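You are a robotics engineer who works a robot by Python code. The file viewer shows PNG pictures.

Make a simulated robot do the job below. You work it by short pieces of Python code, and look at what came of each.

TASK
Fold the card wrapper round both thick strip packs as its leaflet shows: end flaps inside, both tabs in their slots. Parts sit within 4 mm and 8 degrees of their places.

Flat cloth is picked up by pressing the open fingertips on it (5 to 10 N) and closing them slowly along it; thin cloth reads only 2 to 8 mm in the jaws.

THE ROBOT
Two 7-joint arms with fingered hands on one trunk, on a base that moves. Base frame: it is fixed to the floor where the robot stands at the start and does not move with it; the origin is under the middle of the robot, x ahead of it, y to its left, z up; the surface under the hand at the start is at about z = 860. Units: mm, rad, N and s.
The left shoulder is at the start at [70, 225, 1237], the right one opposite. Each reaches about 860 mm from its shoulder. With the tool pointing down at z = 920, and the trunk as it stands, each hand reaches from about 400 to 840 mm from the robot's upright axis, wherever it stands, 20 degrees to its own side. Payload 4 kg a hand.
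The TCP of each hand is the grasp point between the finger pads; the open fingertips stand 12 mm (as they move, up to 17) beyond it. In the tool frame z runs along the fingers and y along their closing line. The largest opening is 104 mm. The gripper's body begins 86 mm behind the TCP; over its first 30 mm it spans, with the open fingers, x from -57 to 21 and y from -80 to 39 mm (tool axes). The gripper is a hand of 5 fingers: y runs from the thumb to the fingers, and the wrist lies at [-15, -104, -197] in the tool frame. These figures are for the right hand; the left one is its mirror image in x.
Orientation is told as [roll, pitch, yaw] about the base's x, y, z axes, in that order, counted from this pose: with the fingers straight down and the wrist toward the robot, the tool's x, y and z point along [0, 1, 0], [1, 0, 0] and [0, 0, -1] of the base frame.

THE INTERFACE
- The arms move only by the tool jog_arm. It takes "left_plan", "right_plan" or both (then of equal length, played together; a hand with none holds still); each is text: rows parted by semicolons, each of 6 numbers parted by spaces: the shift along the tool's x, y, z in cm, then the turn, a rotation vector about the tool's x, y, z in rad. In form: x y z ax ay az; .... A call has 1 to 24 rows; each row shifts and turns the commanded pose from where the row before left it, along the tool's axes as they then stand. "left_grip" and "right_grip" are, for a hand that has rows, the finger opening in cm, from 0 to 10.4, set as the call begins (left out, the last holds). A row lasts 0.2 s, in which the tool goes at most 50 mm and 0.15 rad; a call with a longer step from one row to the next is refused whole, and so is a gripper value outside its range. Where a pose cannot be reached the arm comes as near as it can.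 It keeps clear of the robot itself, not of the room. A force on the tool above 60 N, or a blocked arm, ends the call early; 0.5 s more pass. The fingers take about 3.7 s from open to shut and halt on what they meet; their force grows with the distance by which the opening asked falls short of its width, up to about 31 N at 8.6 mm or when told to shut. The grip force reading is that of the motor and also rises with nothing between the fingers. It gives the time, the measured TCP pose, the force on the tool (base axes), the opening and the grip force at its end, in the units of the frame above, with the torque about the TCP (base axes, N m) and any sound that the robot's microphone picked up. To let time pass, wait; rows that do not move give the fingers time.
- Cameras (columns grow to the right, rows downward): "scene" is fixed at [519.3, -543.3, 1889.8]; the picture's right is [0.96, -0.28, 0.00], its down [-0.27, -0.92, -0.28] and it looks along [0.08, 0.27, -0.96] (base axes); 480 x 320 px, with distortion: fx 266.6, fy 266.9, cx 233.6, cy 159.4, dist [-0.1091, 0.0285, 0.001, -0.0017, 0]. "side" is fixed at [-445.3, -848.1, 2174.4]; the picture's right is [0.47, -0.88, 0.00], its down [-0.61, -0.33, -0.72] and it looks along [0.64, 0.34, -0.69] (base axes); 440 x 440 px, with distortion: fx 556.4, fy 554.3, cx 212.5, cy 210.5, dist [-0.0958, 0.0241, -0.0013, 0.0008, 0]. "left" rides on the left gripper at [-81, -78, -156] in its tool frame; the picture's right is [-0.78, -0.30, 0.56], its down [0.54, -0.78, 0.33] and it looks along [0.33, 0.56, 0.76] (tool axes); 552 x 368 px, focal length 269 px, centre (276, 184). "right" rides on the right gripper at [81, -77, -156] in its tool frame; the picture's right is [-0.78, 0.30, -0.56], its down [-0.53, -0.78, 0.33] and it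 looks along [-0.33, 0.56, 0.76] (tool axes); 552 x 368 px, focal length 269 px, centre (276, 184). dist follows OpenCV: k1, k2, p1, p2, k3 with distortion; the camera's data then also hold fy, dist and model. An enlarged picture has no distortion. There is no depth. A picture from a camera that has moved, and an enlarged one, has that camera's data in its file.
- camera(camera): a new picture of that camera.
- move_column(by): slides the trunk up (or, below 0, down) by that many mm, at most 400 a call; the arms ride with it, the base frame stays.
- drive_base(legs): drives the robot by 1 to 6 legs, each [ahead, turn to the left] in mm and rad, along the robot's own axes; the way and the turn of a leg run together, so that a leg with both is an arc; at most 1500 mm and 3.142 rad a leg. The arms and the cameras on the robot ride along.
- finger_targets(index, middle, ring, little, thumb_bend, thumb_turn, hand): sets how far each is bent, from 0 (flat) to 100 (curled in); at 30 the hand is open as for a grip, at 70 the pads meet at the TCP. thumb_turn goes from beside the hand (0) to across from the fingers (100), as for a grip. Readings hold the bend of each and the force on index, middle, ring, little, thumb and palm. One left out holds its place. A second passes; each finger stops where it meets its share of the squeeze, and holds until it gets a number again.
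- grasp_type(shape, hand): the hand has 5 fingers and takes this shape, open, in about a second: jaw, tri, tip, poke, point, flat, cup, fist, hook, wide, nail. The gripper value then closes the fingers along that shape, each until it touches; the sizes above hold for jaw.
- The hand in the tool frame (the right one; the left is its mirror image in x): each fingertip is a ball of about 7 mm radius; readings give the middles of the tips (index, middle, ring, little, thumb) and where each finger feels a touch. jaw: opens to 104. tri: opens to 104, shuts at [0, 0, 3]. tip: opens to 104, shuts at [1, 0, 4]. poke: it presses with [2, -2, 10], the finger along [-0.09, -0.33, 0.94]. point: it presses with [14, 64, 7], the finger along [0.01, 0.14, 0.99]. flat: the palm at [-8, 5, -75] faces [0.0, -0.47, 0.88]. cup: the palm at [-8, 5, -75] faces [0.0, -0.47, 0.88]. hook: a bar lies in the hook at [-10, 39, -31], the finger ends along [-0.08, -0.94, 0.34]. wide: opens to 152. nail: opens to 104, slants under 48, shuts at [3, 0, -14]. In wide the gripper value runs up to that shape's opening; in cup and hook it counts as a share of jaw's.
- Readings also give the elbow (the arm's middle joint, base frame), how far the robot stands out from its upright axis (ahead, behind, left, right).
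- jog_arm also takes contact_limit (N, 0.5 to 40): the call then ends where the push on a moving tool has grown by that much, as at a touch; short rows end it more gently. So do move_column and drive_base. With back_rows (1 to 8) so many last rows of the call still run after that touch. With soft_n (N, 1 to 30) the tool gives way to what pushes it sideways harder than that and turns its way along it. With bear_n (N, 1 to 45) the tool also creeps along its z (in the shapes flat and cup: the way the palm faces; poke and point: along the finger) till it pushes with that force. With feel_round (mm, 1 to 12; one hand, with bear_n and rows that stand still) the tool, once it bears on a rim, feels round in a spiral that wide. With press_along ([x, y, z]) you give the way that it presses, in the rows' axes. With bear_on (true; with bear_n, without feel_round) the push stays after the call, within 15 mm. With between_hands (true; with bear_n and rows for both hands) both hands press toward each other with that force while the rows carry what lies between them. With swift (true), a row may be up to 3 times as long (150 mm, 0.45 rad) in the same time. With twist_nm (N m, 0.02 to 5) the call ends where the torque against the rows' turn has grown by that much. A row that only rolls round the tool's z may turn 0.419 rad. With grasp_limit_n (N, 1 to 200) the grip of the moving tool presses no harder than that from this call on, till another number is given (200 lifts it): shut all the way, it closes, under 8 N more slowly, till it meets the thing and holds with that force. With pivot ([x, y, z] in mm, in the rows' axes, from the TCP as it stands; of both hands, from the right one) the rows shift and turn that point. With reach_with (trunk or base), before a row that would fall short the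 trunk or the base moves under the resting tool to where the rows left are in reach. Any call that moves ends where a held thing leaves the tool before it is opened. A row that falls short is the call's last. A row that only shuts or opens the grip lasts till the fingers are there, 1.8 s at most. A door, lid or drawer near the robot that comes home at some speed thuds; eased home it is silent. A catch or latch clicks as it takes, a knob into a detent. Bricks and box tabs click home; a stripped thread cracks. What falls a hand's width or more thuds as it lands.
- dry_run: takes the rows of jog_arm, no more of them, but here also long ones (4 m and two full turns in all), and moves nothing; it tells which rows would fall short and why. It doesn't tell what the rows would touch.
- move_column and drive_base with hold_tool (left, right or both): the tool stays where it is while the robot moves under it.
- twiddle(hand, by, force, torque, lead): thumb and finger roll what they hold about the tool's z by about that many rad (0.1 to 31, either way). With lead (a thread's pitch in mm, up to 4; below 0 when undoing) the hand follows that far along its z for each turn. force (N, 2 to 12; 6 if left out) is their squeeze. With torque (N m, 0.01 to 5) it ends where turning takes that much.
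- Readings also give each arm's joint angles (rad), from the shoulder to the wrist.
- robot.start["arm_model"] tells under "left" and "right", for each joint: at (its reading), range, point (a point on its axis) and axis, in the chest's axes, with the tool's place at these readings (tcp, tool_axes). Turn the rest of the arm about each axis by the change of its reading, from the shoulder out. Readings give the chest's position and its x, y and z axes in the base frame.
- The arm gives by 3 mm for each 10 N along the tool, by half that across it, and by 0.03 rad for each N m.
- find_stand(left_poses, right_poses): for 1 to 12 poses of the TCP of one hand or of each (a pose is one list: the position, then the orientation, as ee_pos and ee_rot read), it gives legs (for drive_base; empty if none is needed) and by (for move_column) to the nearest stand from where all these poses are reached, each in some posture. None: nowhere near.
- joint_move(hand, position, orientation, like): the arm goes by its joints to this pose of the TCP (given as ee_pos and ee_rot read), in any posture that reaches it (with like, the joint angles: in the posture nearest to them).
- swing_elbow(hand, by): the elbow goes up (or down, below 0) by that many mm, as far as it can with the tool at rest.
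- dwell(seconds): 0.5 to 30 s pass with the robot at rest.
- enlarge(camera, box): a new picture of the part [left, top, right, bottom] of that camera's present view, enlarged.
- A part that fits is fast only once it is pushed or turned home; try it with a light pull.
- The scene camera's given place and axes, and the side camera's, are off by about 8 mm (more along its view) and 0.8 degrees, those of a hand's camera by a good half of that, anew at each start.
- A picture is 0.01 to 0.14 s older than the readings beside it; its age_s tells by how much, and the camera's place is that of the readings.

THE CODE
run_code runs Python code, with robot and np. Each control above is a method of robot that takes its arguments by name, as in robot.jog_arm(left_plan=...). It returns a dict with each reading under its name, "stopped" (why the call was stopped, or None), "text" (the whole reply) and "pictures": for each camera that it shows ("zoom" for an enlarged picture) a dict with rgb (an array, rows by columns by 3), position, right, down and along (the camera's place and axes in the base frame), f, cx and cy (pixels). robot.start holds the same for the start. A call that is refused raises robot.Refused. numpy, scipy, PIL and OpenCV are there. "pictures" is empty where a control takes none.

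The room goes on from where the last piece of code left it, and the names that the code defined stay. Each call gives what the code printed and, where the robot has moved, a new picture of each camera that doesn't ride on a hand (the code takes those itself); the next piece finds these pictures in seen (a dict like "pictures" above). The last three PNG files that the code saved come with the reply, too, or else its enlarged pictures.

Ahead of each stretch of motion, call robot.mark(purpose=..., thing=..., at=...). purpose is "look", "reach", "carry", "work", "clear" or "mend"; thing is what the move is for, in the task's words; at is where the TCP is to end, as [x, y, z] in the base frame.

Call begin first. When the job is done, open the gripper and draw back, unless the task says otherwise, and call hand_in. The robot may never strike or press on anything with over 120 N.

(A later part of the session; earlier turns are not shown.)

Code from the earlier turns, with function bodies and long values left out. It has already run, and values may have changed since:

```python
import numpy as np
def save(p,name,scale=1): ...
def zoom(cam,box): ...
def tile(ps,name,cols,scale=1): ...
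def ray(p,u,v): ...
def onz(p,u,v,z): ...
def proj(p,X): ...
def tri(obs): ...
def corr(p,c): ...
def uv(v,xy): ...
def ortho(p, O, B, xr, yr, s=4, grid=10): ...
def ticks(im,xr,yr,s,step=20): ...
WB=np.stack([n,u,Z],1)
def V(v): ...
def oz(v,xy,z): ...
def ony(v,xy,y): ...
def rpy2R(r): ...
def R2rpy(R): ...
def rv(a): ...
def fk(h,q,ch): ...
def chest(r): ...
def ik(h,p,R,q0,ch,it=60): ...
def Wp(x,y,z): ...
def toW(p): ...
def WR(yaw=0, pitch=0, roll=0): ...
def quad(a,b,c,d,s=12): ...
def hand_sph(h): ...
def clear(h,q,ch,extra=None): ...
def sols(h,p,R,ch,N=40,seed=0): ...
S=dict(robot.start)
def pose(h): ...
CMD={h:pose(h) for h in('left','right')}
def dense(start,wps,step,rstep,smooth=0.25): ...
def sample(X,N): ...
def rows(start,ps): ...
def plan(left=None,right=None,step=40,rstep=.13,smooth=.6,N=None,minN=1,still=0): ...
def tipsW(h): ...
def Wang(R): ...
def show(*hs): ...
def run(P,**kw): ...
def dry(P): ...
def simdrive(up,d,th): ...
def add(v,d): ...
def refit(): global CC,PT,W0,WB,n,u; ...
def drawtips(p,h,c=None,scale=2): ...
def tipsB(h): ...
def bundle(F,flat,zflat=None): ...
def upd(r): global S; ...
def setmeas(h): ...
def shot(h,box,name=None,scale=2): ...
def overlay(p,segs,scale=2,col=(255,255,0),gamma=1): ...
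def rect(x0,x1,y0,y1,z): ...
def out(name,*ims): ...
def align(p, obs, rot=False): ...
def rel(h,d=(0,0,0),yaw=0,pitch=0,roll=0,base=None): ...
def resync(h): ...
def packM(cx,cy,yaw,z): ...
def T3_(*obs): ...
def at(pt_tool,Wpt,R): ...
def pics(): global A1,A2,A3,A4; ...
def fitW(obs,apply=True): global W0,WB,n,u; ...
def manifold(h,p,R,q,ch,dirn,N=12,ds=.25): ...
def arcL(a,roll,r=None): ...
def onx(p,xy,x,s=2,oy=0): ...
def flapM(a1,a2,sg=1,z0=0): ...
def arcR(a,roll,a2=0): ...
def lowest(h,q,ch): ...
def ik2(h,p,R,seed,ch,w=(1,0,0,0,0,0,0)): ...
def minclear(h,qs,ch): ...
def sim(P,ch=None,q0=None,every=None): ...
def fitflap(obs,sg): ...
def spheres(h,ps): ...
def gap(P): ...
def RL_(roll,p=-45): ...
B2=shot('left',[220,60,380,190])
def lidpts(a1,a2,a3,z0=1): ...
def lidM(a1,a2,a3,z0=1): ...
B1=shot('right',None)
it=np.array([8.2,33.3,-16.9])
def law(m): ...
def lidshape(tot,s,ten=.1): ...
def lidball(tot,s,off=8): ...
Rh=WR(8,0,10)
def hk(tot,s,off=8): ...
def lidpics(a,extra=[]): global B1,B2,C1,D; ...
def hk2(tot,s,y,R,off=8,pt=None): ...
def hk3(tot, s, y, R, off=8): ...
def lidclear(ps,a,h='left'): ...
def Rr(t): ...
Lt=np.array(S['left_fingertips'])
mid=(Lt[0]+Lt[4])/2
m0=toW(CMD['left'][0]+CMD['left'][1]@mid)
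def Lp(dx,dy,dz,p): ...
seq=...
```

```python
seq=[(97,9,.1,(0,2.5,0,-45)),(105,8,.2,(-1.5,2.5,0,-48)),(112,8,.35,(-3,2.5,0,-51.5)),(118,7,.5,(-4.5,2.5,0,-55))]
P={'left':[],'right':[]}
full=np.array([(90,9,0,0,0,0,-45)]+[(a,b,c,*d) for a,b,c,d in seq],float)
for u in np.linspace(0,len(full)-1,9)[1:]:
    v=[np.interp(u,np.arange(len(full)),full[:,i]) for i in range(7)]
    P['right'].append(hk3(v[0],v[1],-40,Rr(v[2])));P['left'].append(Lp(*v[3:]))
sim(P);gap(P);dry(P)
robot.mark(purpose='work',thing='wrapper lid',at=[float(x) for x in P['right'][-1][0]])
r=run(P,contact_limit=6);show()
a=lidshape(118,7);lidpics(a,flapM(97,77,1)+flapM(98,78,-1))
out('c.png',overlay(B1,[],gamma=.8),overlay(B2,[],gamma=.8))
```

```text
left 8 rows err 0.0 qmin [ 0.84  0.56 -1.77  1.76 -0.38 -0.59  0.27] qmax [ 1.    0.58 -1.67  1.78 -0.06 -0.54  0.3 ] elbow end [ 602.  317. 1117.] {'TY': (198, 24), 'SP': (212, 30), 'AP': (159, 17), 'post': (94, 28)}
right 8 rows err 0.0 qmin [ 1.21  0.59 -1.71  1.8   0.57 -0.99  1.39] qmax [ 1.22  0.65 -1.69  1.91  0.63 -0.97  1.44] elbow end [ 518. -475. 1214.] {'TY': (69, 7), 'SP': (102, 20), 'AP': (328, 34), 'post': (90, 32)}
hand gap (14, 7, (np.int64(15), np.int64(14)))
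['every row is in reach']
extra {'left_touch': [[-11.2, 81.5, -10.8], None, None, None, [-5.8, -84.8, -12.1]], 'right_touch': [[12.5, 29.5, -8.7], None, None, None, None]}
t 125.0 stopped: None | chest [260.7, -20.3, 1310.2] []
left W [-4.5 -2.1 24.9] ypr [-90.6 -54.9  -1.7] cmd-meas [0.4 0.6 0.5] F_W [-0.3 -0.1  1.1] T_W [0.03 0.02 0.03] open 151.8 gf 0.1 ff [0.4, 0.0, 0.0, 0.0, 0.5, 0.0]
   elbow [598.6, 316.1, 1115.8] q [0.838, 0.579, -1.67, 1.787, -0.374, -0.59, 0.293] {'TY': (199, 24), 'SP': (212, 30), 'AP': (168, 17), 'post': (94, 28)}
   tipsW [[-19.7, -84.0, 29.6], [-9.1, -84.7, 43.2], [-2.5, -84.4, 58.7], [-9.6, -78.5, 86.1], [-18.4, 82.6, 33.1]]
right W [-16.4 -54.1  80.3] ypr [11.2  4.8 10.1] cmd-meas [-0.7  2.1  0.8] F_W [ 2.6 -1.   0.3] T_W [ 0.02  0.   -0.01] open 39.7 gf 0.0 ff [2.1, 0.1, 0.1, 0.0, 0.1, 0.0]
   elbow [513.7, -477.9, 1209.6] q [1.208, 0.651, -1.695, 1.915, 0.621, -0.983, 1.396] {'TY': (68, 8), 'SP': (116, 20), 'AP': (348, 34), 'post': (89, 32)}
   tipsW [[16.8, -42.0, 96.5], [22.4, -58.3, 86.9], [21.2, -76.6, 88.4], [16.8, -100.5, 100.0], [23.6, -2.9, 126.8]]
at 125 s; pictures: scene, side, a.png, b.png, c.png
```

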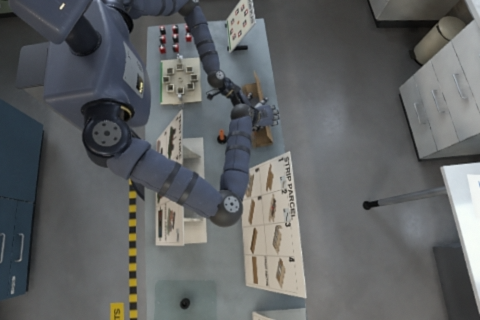

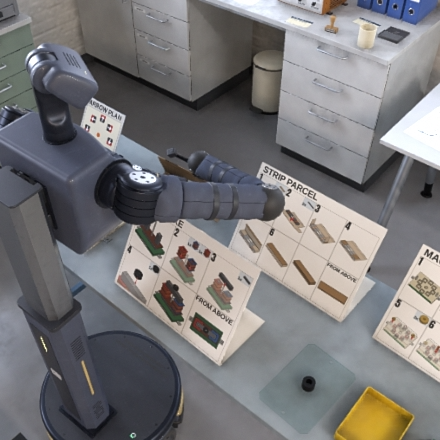

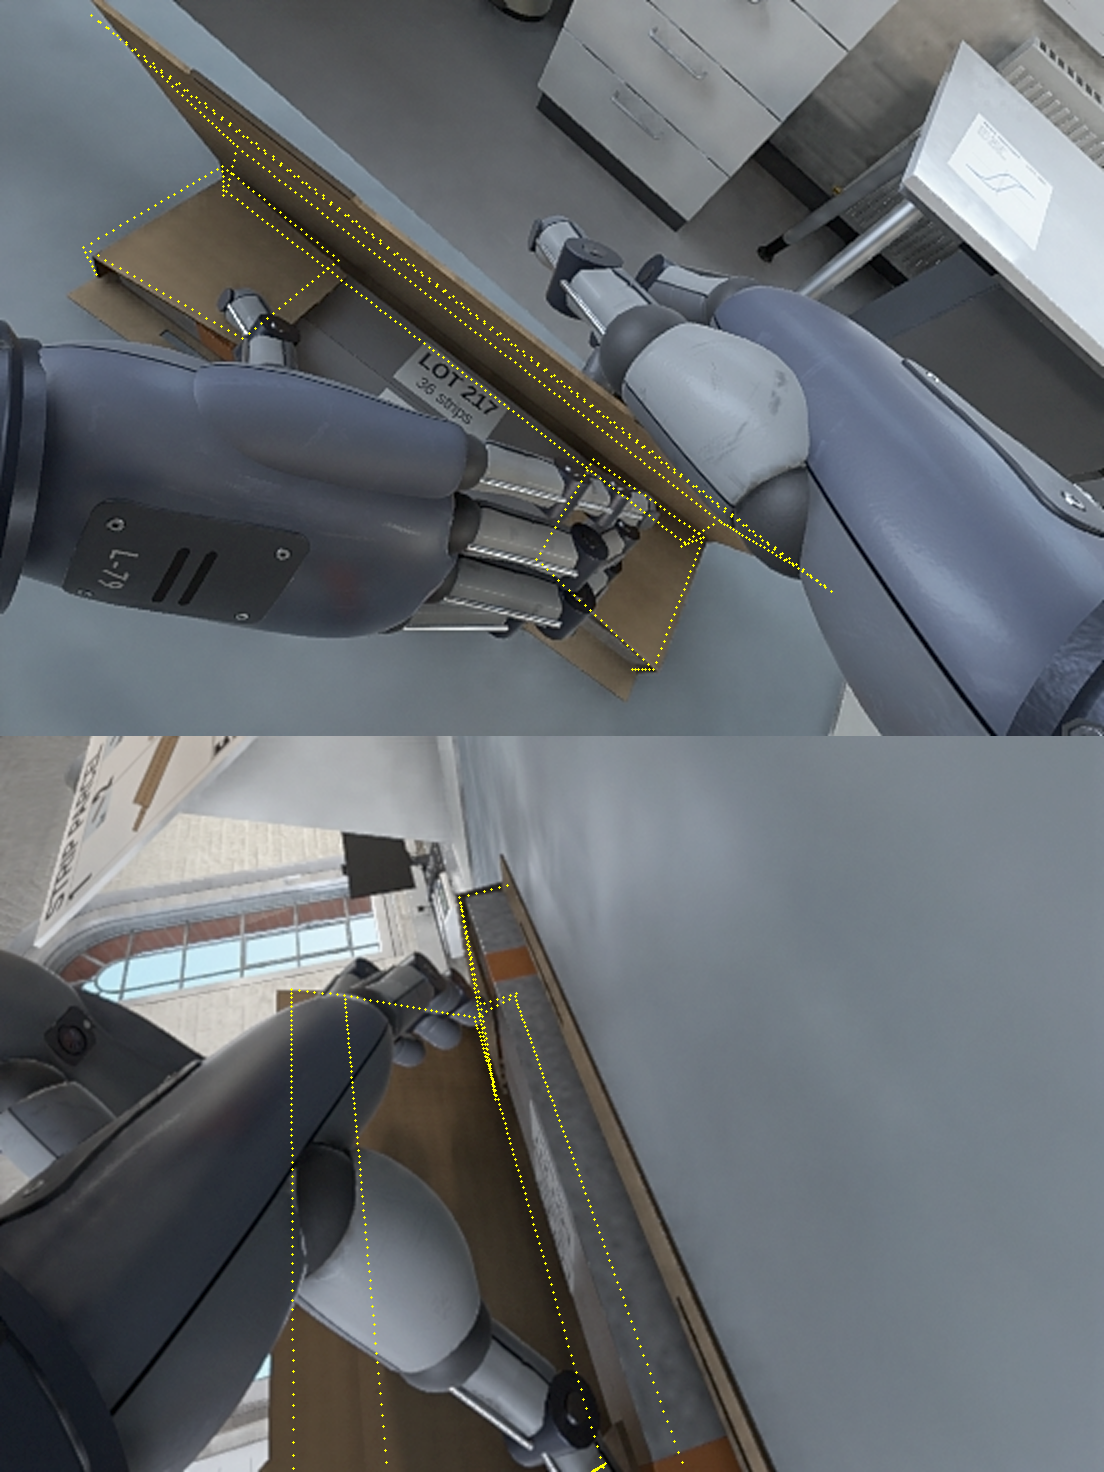

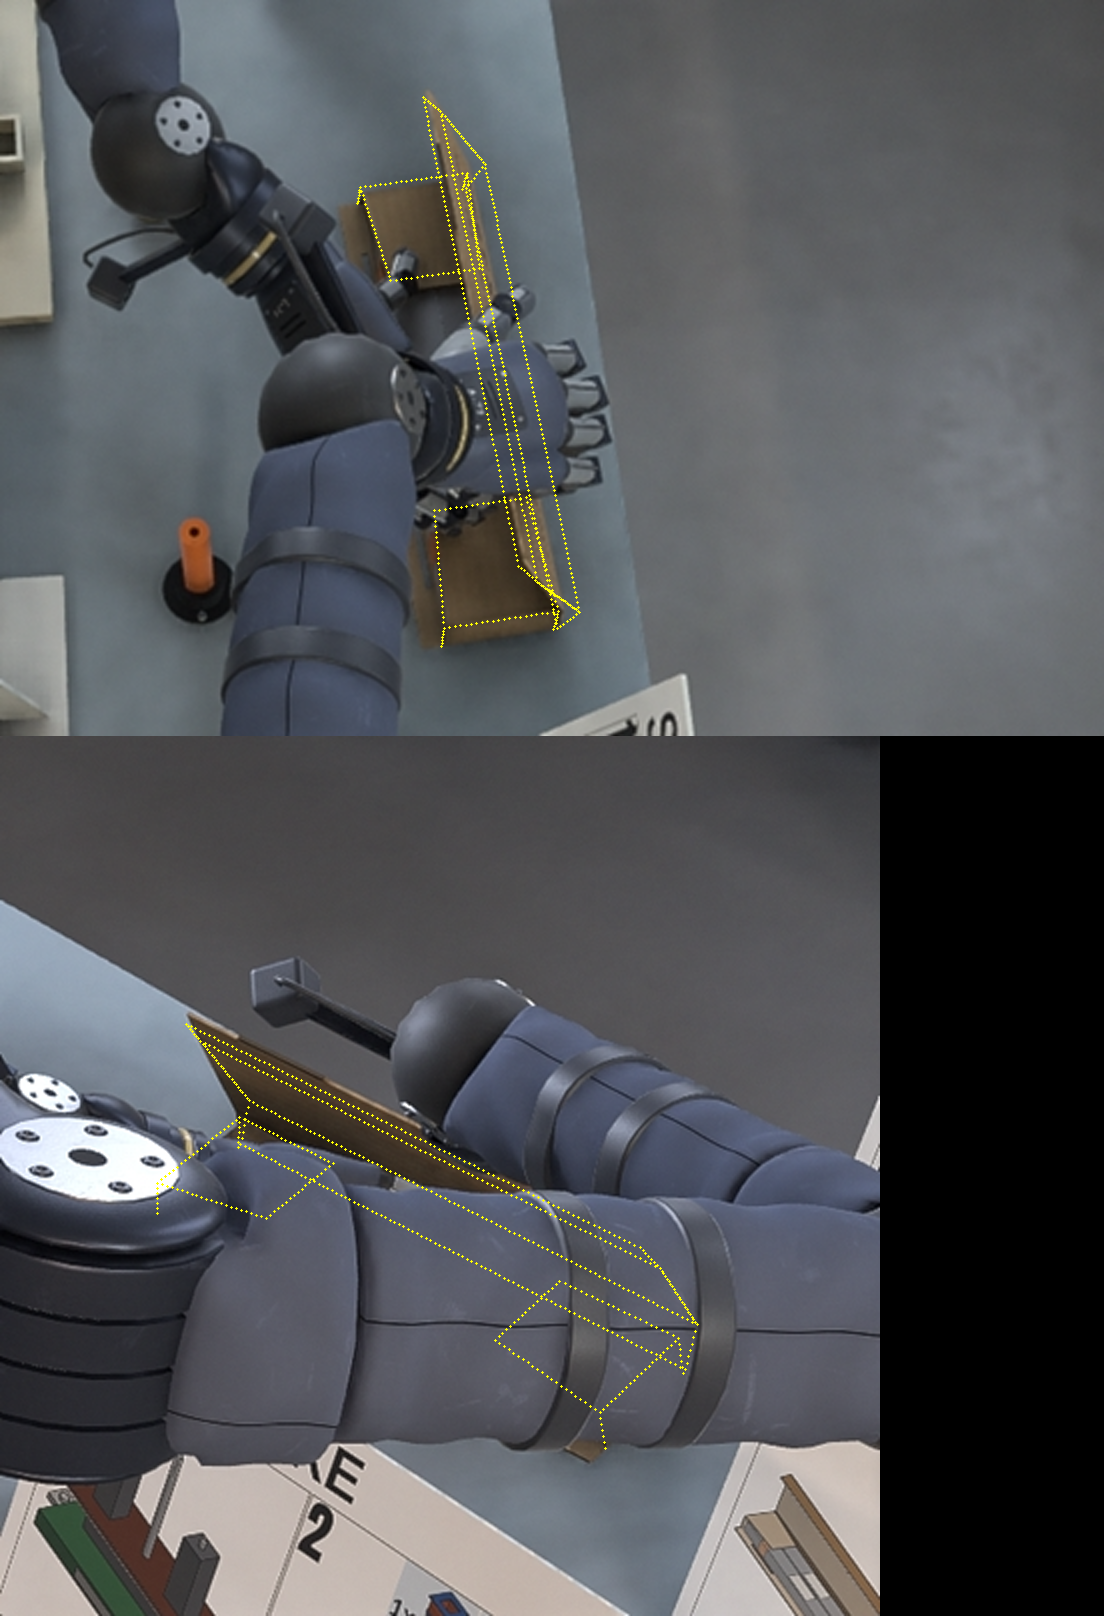

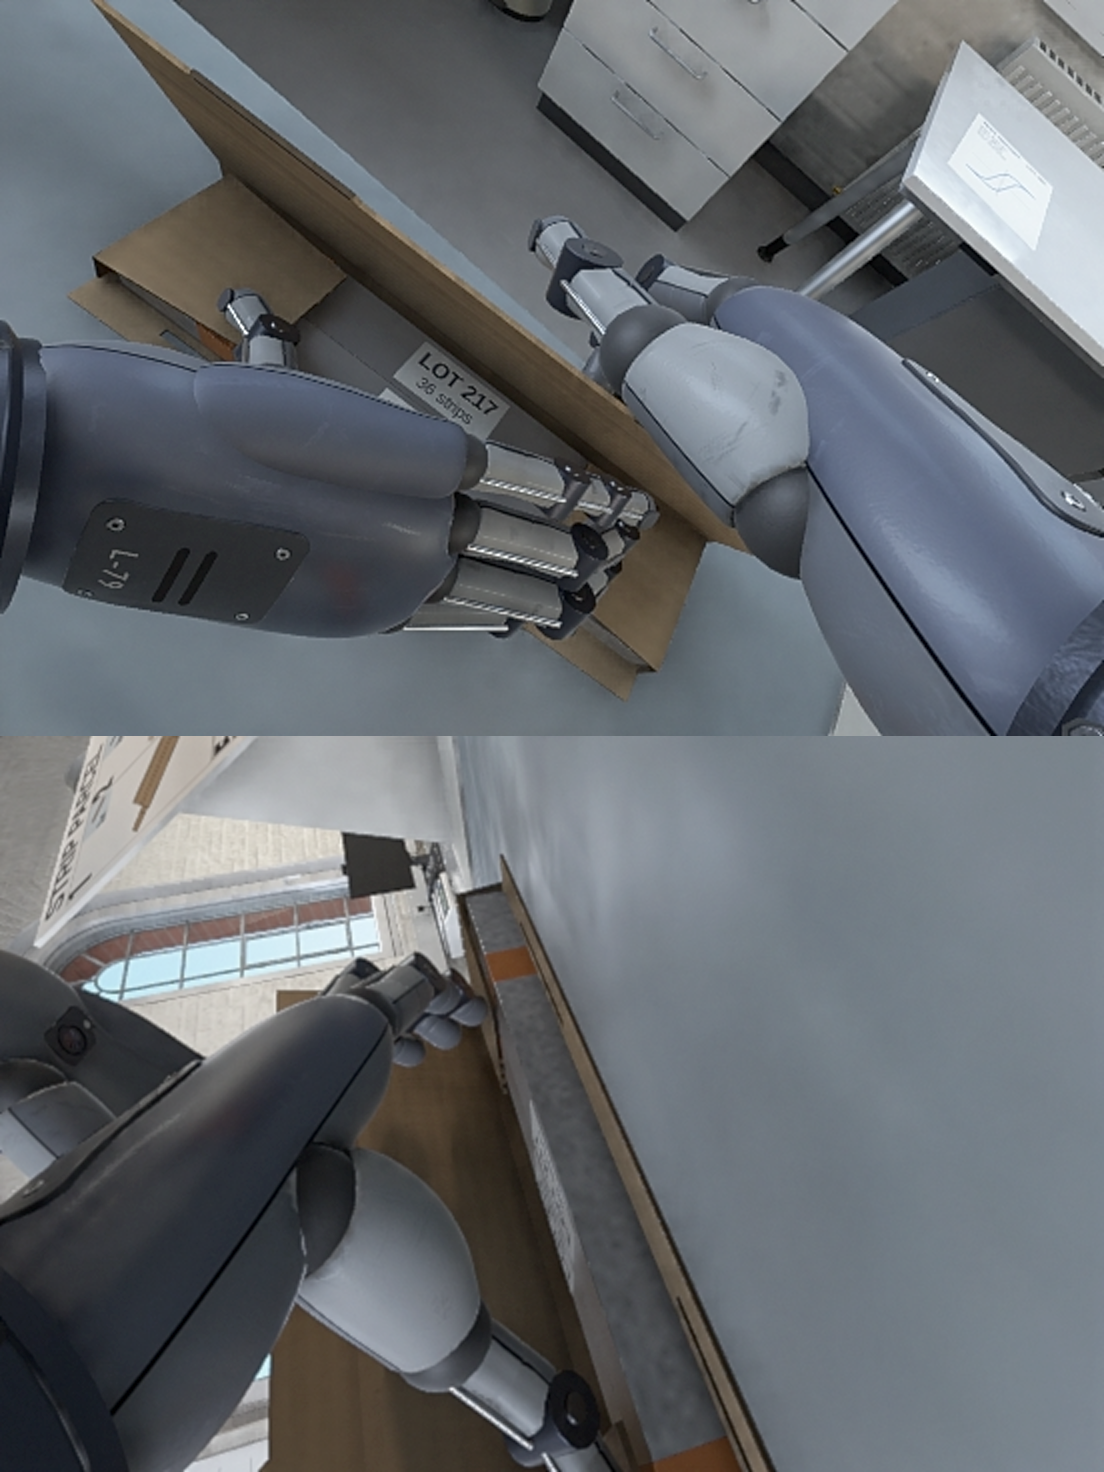

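```python
full=np.array([(118,7,.5,-40,-4.5,2.5,0,-55),(123.5,6,.55,-41,-9,2.5,0,-55),(128,5,.6,-42,-15,2.5,0,-55),(131,4,.65,-43,-23,2.5,0,-55),(134,3,.7,-44,-37,2.5,0,-55),(141,1,.85,-48,-53,3,1,-54),(150,-3,1,-54,-68,5,3,-52)],float)
P={'left':[],'right':[]}
for u in np.linspace(0,len(full)-1,13)[1:]:
    v=[np.interp(u,np.arange(len(full)),full[:,i]) for i in range(8)]
    P['right'].append(hk3(v[0],v[1],v[3],Rr(v[2]),8.5));P['left'].append(Lp(*v[4:]))
    print(v[0],lidclear(P['left'][-1],lidshape(v[0],v[1])),toW(P['right'][-1][0]).round(1))
sim(P);gap(P);dry(P)
robot.mark(purpose='work',thing='wrapper lid over the end flaps',at=[float(x) for x in P['right'][-1][0]])
r=run(P,contact_limit=7);show()
a=lidshape(150,-3);lidpics(a,flapM(85,85,1)+flapM(85,85,-1))
out('c.png',overlay(B1,[],gamma=.8),overlay(B2,[],gamma=.6))
```

```text
120.75 (np.float64(6.3), 15) [-26.7 -53.   88.3]
123.5 (np.float64(3.9), 15) [-31.4 -53.6  88.2]
125.75 (np.float64(2.7), 15) [-34.3 -54.2  86.7]
128.0 (np.float64(1.4), 15) [-37.1 -54.8  85. ]
129.5 (np.float64(2.0), 15) [-38.8 -55.5  83.8]
131.0 (np.float64(2.5), 15) [-40.5 -56.1  82.6]
132.5 (np.float64(5.0), 15) [-42.1 -56.7  81.3]
134.0 (np.float64(7.7), 15) [-43.6 -57.3  80. ]
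137.5 (np.float64(8.3), 15) [-47.2 -59.7  77. ]
141.0 (np.float64(10.6), 15) [-50.5 -62.   73.9]
145.5 (np.float64(12.7), 15) [-53.8 -65.4  69.3]
150.0 (np.float64(12.8), 14) [-56.6 -68.7  64.6]
left 12 rows err 0.0 qmin [ 0.78  0.58 -1.7   1.79 -0.42 -0.72  0.27] qmax [ 0.83  0.63 -1.67  1.96 -0.38 -0.6   0.29] elbow end [ 586.  335. 1110.] {'TY': (164, 24), 'SP': (210, 30), 'AP': (169, 17), 'post': (57, 30)}
right 12 rows err 0.0 qmin [ 1.2   0.66 -1.74  1.95  0.63 -1.01  1.31] qmax [ 1.22  0.73 -1.69  1.98  0.69 -0.91  1.4 ] elbow end [ 498. -494. 1212.] {'TY': (66, 8), 'SP': (105, 26), 'AP': (353, 33), 'post': (52, 32)}
hand gap (5, 3, (np.int64(15), np.int64(14)))
['every row is in reach']
extra {'right_touch': [None, [-14.7, 31.8, -3.3], None, None, None]}
t 129.0 stopped: None | chest [260.3, -20.0, 1310.2] []
left W [-69.6   1.   26.7] ypr [-90.4 -52.   -1.2] cmd-meas [1.6 0.  0.9] F_W [ 0.4 -1.9  0.8] T_W [-0.04 -0.01  0.02] open 151.6 gf 0.1 ff [0.0, 0.1, 0.0, 0.0, 0.0, 0.1]
   elbow [582.4, 336.3, 1110.8] q [0.768, 0.634, -1.693, 1.967, -0.368, -0.721, 0.248] {'TY': (165, 24), 'SP': (216, 30), 'AP': (198, 17), 'post': (57, 30)}
   tipsW [[-84.4, -81.4, 31.6], [-73.1, -81.7, 44.8], [-65.7, -81.5, 59.9], [-71.5, -75.7, 87.7], [-81.7, 84.6, 35.5]]
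right W [-57.4 -70.6  65.9] ypr [14.7  9.8 10. ] cmd-meas [ 0.8  1.9 -1.3] F_W [1.3 1.5 1.8] T_W [-0.01 -0.07  0.02] open 39.7 gf 0.1 ff [0.0, 2.1, 0.0, 0.1, 0.0, 0.1]
   elbow [496.8, -495.3, 1211.3] q [1.196, 0.728, -1.74, 1.979, 0.682, -0.92, 1.323] {'TY': (65, 8), 'SP': (105, 26), 'AP': (377, 30), 'post': (50, 32)}
   tipsW [[-25.5, -55.5, 79.9], [-18.5, -73.1, 68.8], [-17.7, -90.2, 70.9], [-19.5, -114.4, 82.6], [-17.9, -16.7, 109.7]]
at 129 s; pictures: scene, side, a.png, b.png, c.png
```

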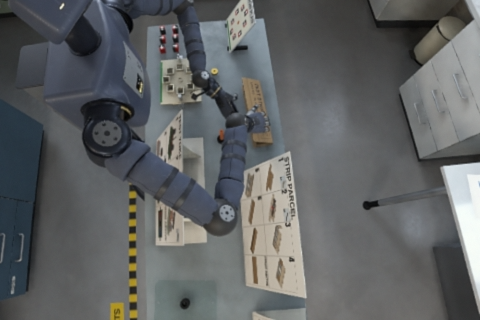

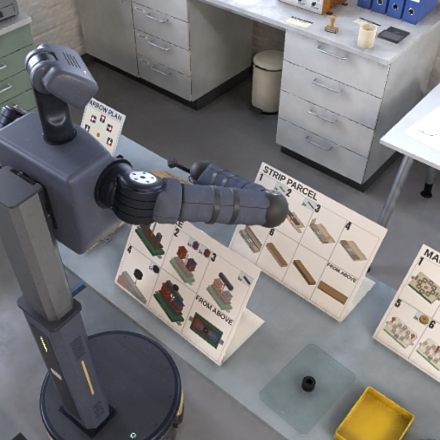

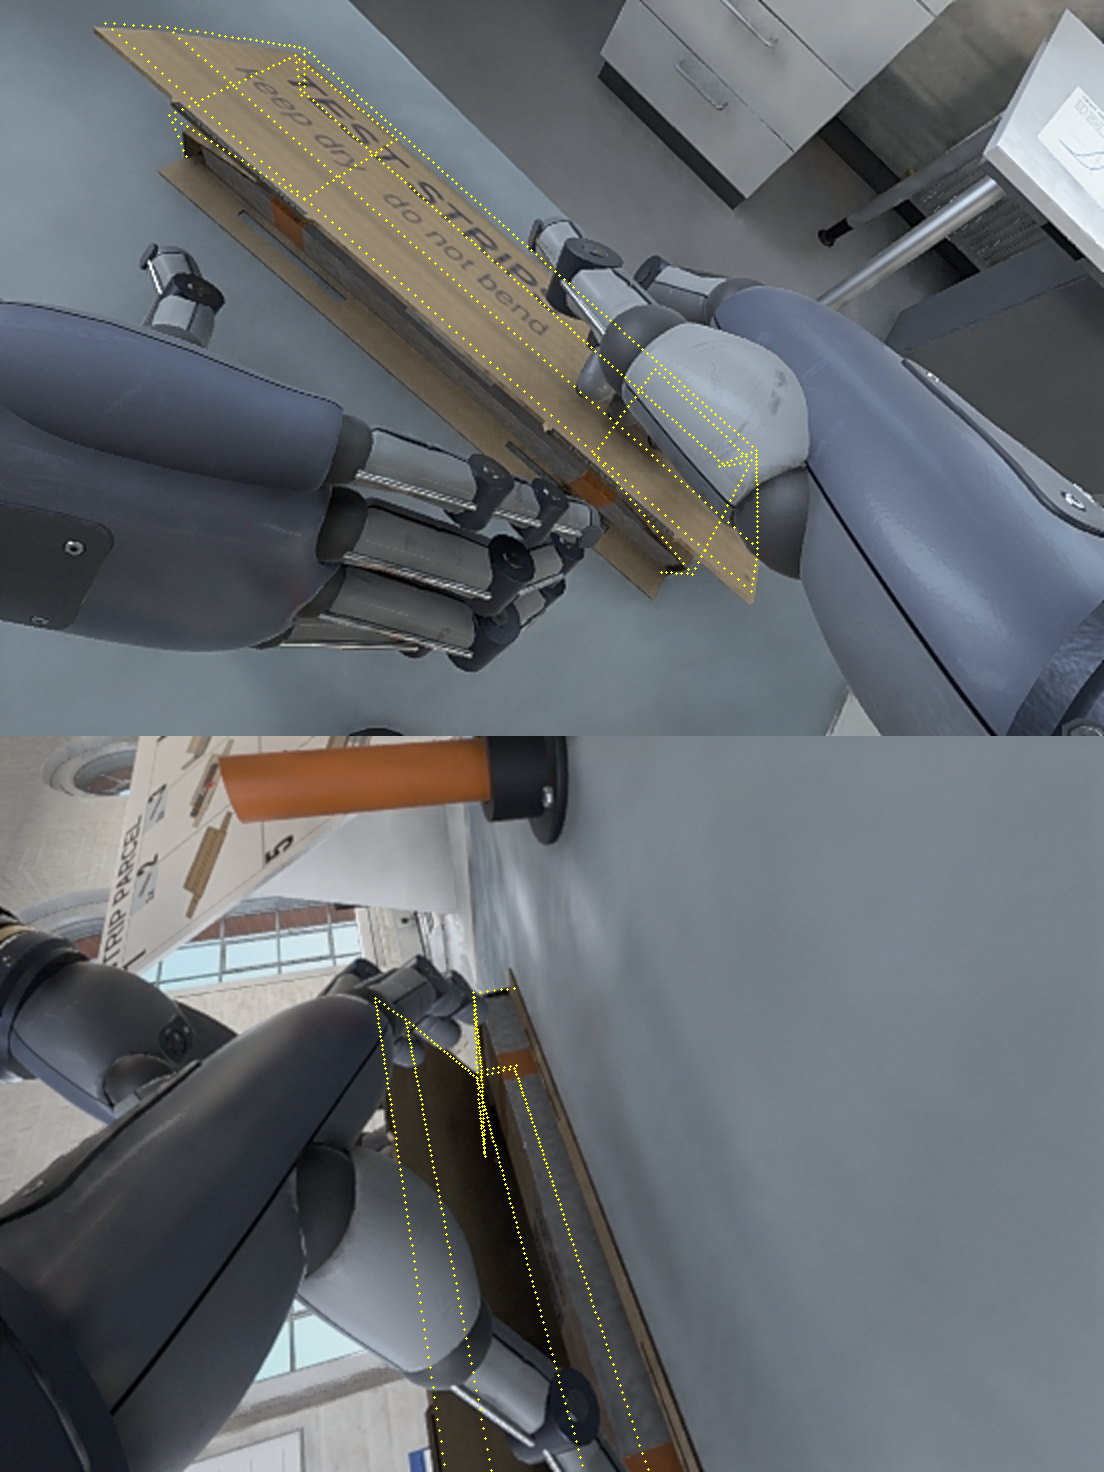

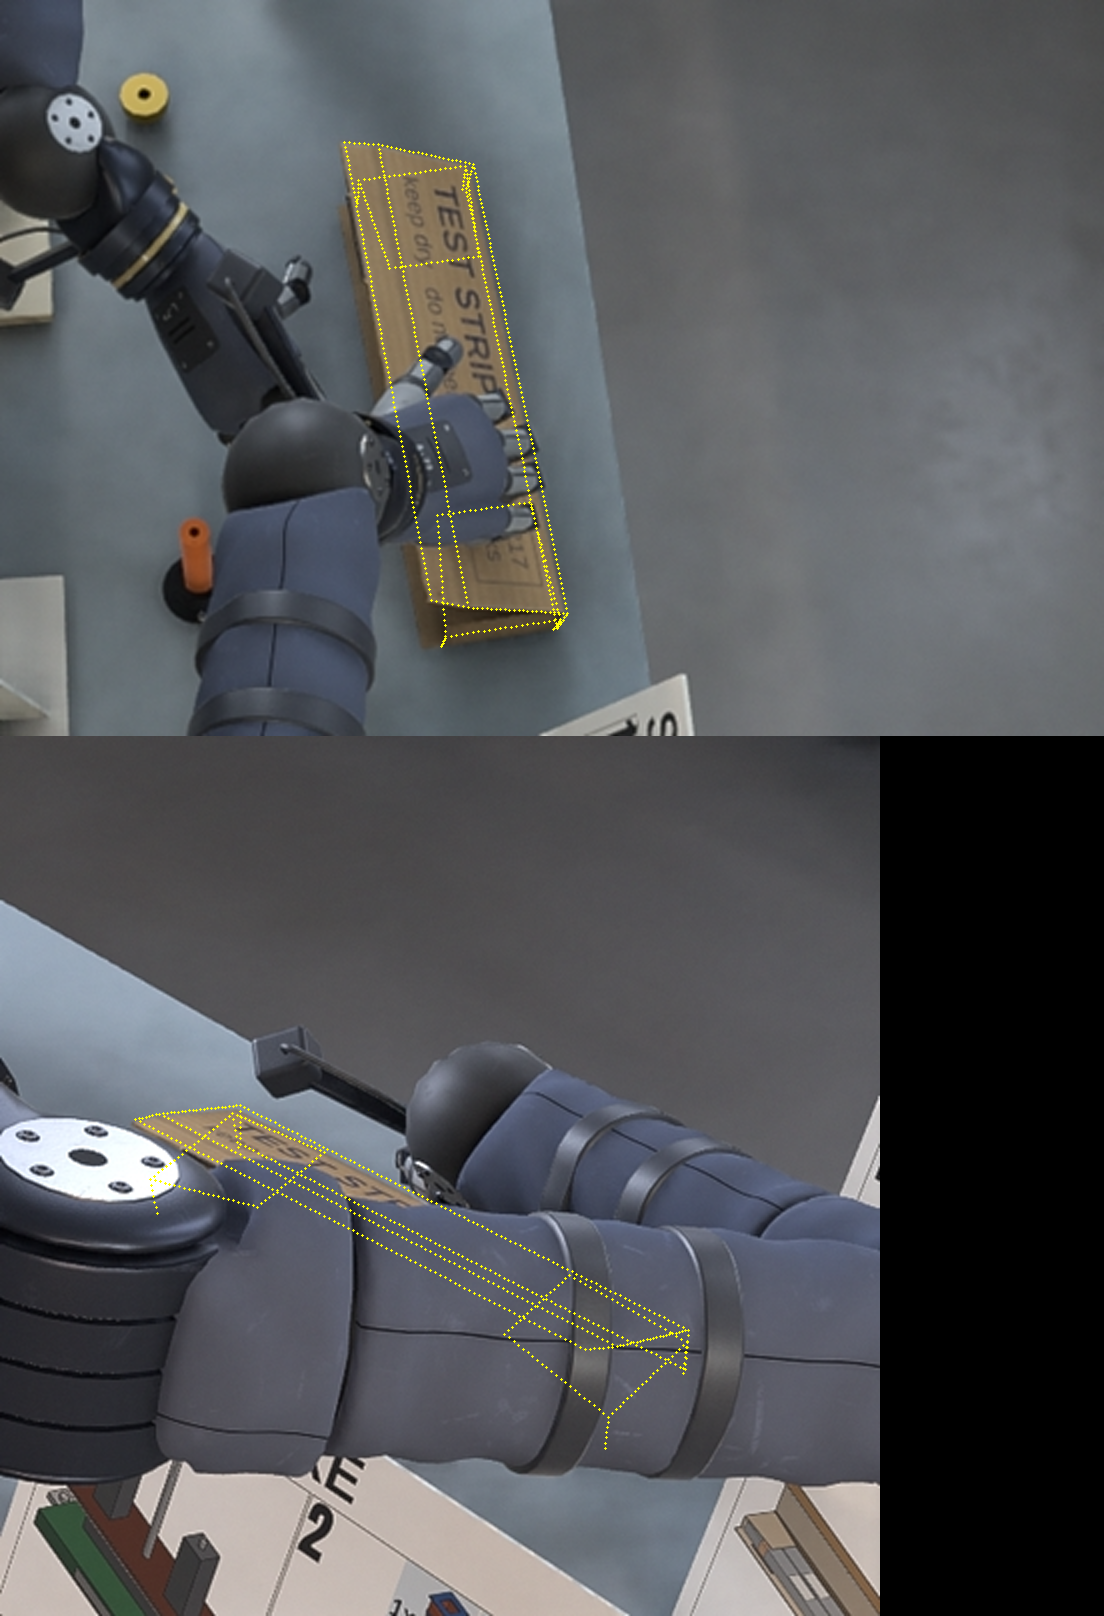

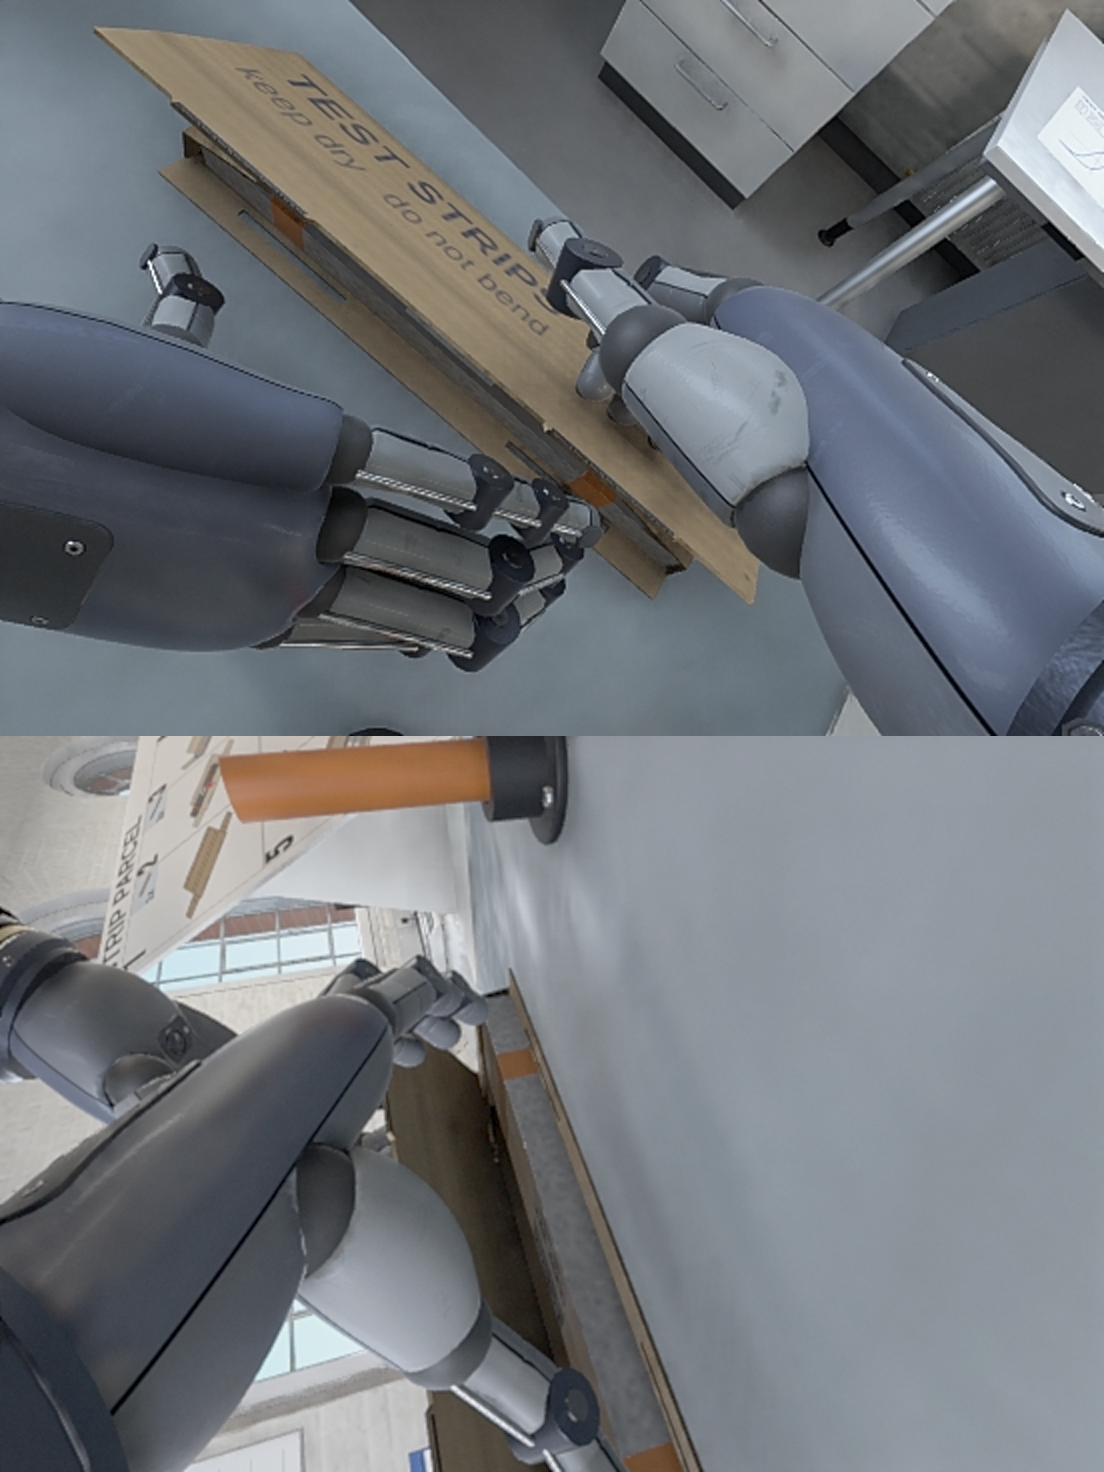

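```python
Z1=shot('right',[60,30,200,160]);Z2=shot('right',[240,190,390,310]);Z3=shot('left',[200,100,320,240])
out('a.png',overlay(Z1,[],2,gamma=.7),overlay(Z2,[],2,gamma=.7));out('b.png',overlay(Z3,[],2.5,gamma=.5))
mt=np.array(S['right_fingertips'])[1]
def Rm(x,y,z,R=None): return at(mt,(x,y,z),Rr(1) if R is None else R)
for ym in(-75,-85):
  for RLs,yl in[(WR(0,-10,-10),75),(WR(0,-10,-5),75),(WR(0,-10,0),85),(WR(0,0,-5),75),(WR(0,-10,-10),50)]:
    pl=at((0,0,0),(0,yl,22),RLs);P={'left':[pl],'right':[Rm(-22,ym,38)]};print(ym,Wang(RLs).round(),yl,end=' ');gap(P)
RLs=WR(0,-10,-8)
P=plan(left=[at((0,0,0),(-75,50,45),WR(-80,-45,-3)),at((0,0,0),(-60,90,75),WR(-45,-28,-8)),at((0,0,0),(-10,80,70),RLs)],right=[Rm(-23,-77,52),Rm(-22,-80,41)],step=22,rstep=.12)
sim(P);gap(P)
for i,(a,b) in enumerate(zip(P['left'],P['right'])):
    w=toW(b[0]+b[1]@mt);tot=np.interp(w[2],[40,51,68],[175,165,150]);print(i,round(tot),lidclear(a,lidshape(tot,-8)),toW(spheres('left',a)[[10,12,15,16],:3]).round().tolist())
```

```text
-75 [ -0. -10. -10.] 75 hand gap (33, 0, (np.int64(10), np.int64(9)))
-75 [  0. -10.  -5.] 75 hand gap (24, 0, (np.int64(10), np.int64(9)))
-75 [  0. -10.   0.] 85 hand gap (26, 0, (np.int64(10), np.int64(9)))
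-75 [ 0.  0. -5.] 75 hand gap (31, 0, (np.int64(10), np.int64(9)))
-75 [ -0. -10. -10.] 50 hand gap (12, 0, (np.int64(10), np.int64(9)))
-85 [ -0. -10. -10.] 75 hand gap (42, 0, (np.int64(10), np.int64(9)))
-85 [  0. -10.  -5.] 75 hand gap (32, 0, (np.int64(10), np.int64(9)))
-85 [  0. -10.   0.] 85 hand gap (33, 0, (np.int64(10), np.int64(9)))
-85 [ 0.  0. -5.] 75 hand gap (39, 0, (np.int64(10), np.int64(9)))
-85 [ -0. -10. -10.] 50 hand gap (20, 0, (np.int64(10), np.int64(9)))
left 16 rows err 0.0 qmin [ 0.52  0.59 -1.65  2.01 -0.37 -1.28  0.33] qmax [ 0.74  0.9  -1.08  2.15  0.04 -0.63  1.27] elbow end [ 545.  333. 1072.] {'TY': (144, 34), 'SP': (236, 30), 'AP': (174, 27), 'post': (74, 30)}
right 16 rows err 0.0 qmin [ 1.15  0.73 -1.76  1.94  0.63 -0.91  1.31] qmax [ 1.2   0.74 -1.74  1.97  0.69 -0.86  1.32] elbow end [ 490. -495. 1201.] {'TY': (56, 8), 'SP': (92, 26), 'AP': (377, 30), 'post': (44, 32)}
hand gap (8, 3, (np.int64(14), np.int64(16)))
0 152 (np.float64(2.5), 14) [[-257.0, 101.0, 72.0], [-81.0, -62.0, 46.0], [-66.0, -51.0, 101.0], [-87.0, 104.0, 38.0]]
1 153 (np.float64(6.5), 13) [[-261.0, 113.0, 83.0], [-79.0, -42.0, 59.0], [-61.0, -28.0, 112.0], [-93.0, 122.0, 41.0]]
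2 155 (np.float64(6.1), 13) [[-263.0, 118.0, 94.0], [-73.0, -28.0, 70.0], [-54.0, -9.0, 121.0], [-98.0, 134.0, 42.0]]
3 156 (np.float64(8.7), 12) [[-263.0, 115.0, 105.0], [-64.0, -19.0, 81.0], [-44.0, 6.0, 129.0], [-102.0, 138.0, 43.0]]
4 158 (np.float64(17.4), 12) [[-261.0, 111.0, 117.0], [-54.0, -9.0, 91.0], [-33.0, 20.0, 136.0], [-106.0, 141.0, 44.0]]
5 159 (np.float64(30.4), 12) [[-258.0, 107.0, 129.0], [-44.0, 1.0, 100.0], [-24.0, 35.0, 142.0], [-110.0, 144.0, 45.0]]
6 160 (np.float64(44.0), 12) [[-255.0, 105.0, 142.0], [-35.0, 12.0, 108.0], [-15.0, 50.0, 146.0], [-114.0, 145.0, 48.0]]
7 162 (np.float64(48.6), 8) [[-249.0, 102.0, 155.0], [-25.0, 24.0, 115.0], [-6.0, 66.0, 150.0], [-117.0, 146.0, 51.0]]
8 163 (np.float64(49.4), 8) [[-242.0, 96.0, 167.0], [-14.0, 33.0, 119.0], [3.0, 79.0, 150.0], [-119.0, 144.0, 53.0]]
9 165 (np.float64(48.1), 8) [[-230.0, 82.0, 177.0], [-0.0, 39.0, 119.0], [14.0, 87.0, 147.0], [-119.0, 136.0, 55.0]]
10 166 (np.float64(46.7), 8) [[-216.0, 68.0, 186.0], [13.0, 44.0, 117.0], [25.0, 95.0, 143.0], [-117.0, 128.0, 56.0]]
11 168 (np.float64(45.3), 16) [[-200.0, 55.0, 195.0], [26.0, 50.0, 114.0], [34.0, 103.0, 138.0], [-114.0, 119.0, 58.0]]
12 169 (np.float64(42.9), 16) [[-183.0, 43.0, 205.0], [38.0, 57.0, 111.0], [42.0, 111.0, 132.0], [-111.0, 109.0, 61.0]]
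13 171 (np.float64(40.5), 16) [[-164.0, 32.0, 214.0], [50.0, 64.0, 107.0], [49.0, 118.0, 126.0], [-107.0, 100.0, 64.0]]
14 173 (np.float64(38.7), 16) [[-144.0, 23.0, 222.0], [60.0, 71.0, 103.0], [55.0, 126.0, 120.0], [-101.0, 90.0, 68.0]]
15 174 (np.float64(37.9), 16) [[-123.0, 16.0, 230.0], [69.0, 78.0, 98.0], [60.0, 133.0, 114.0], [-95.0, 80.0, 71.0]]
at 129 s; pictures: a.png, b.png
```

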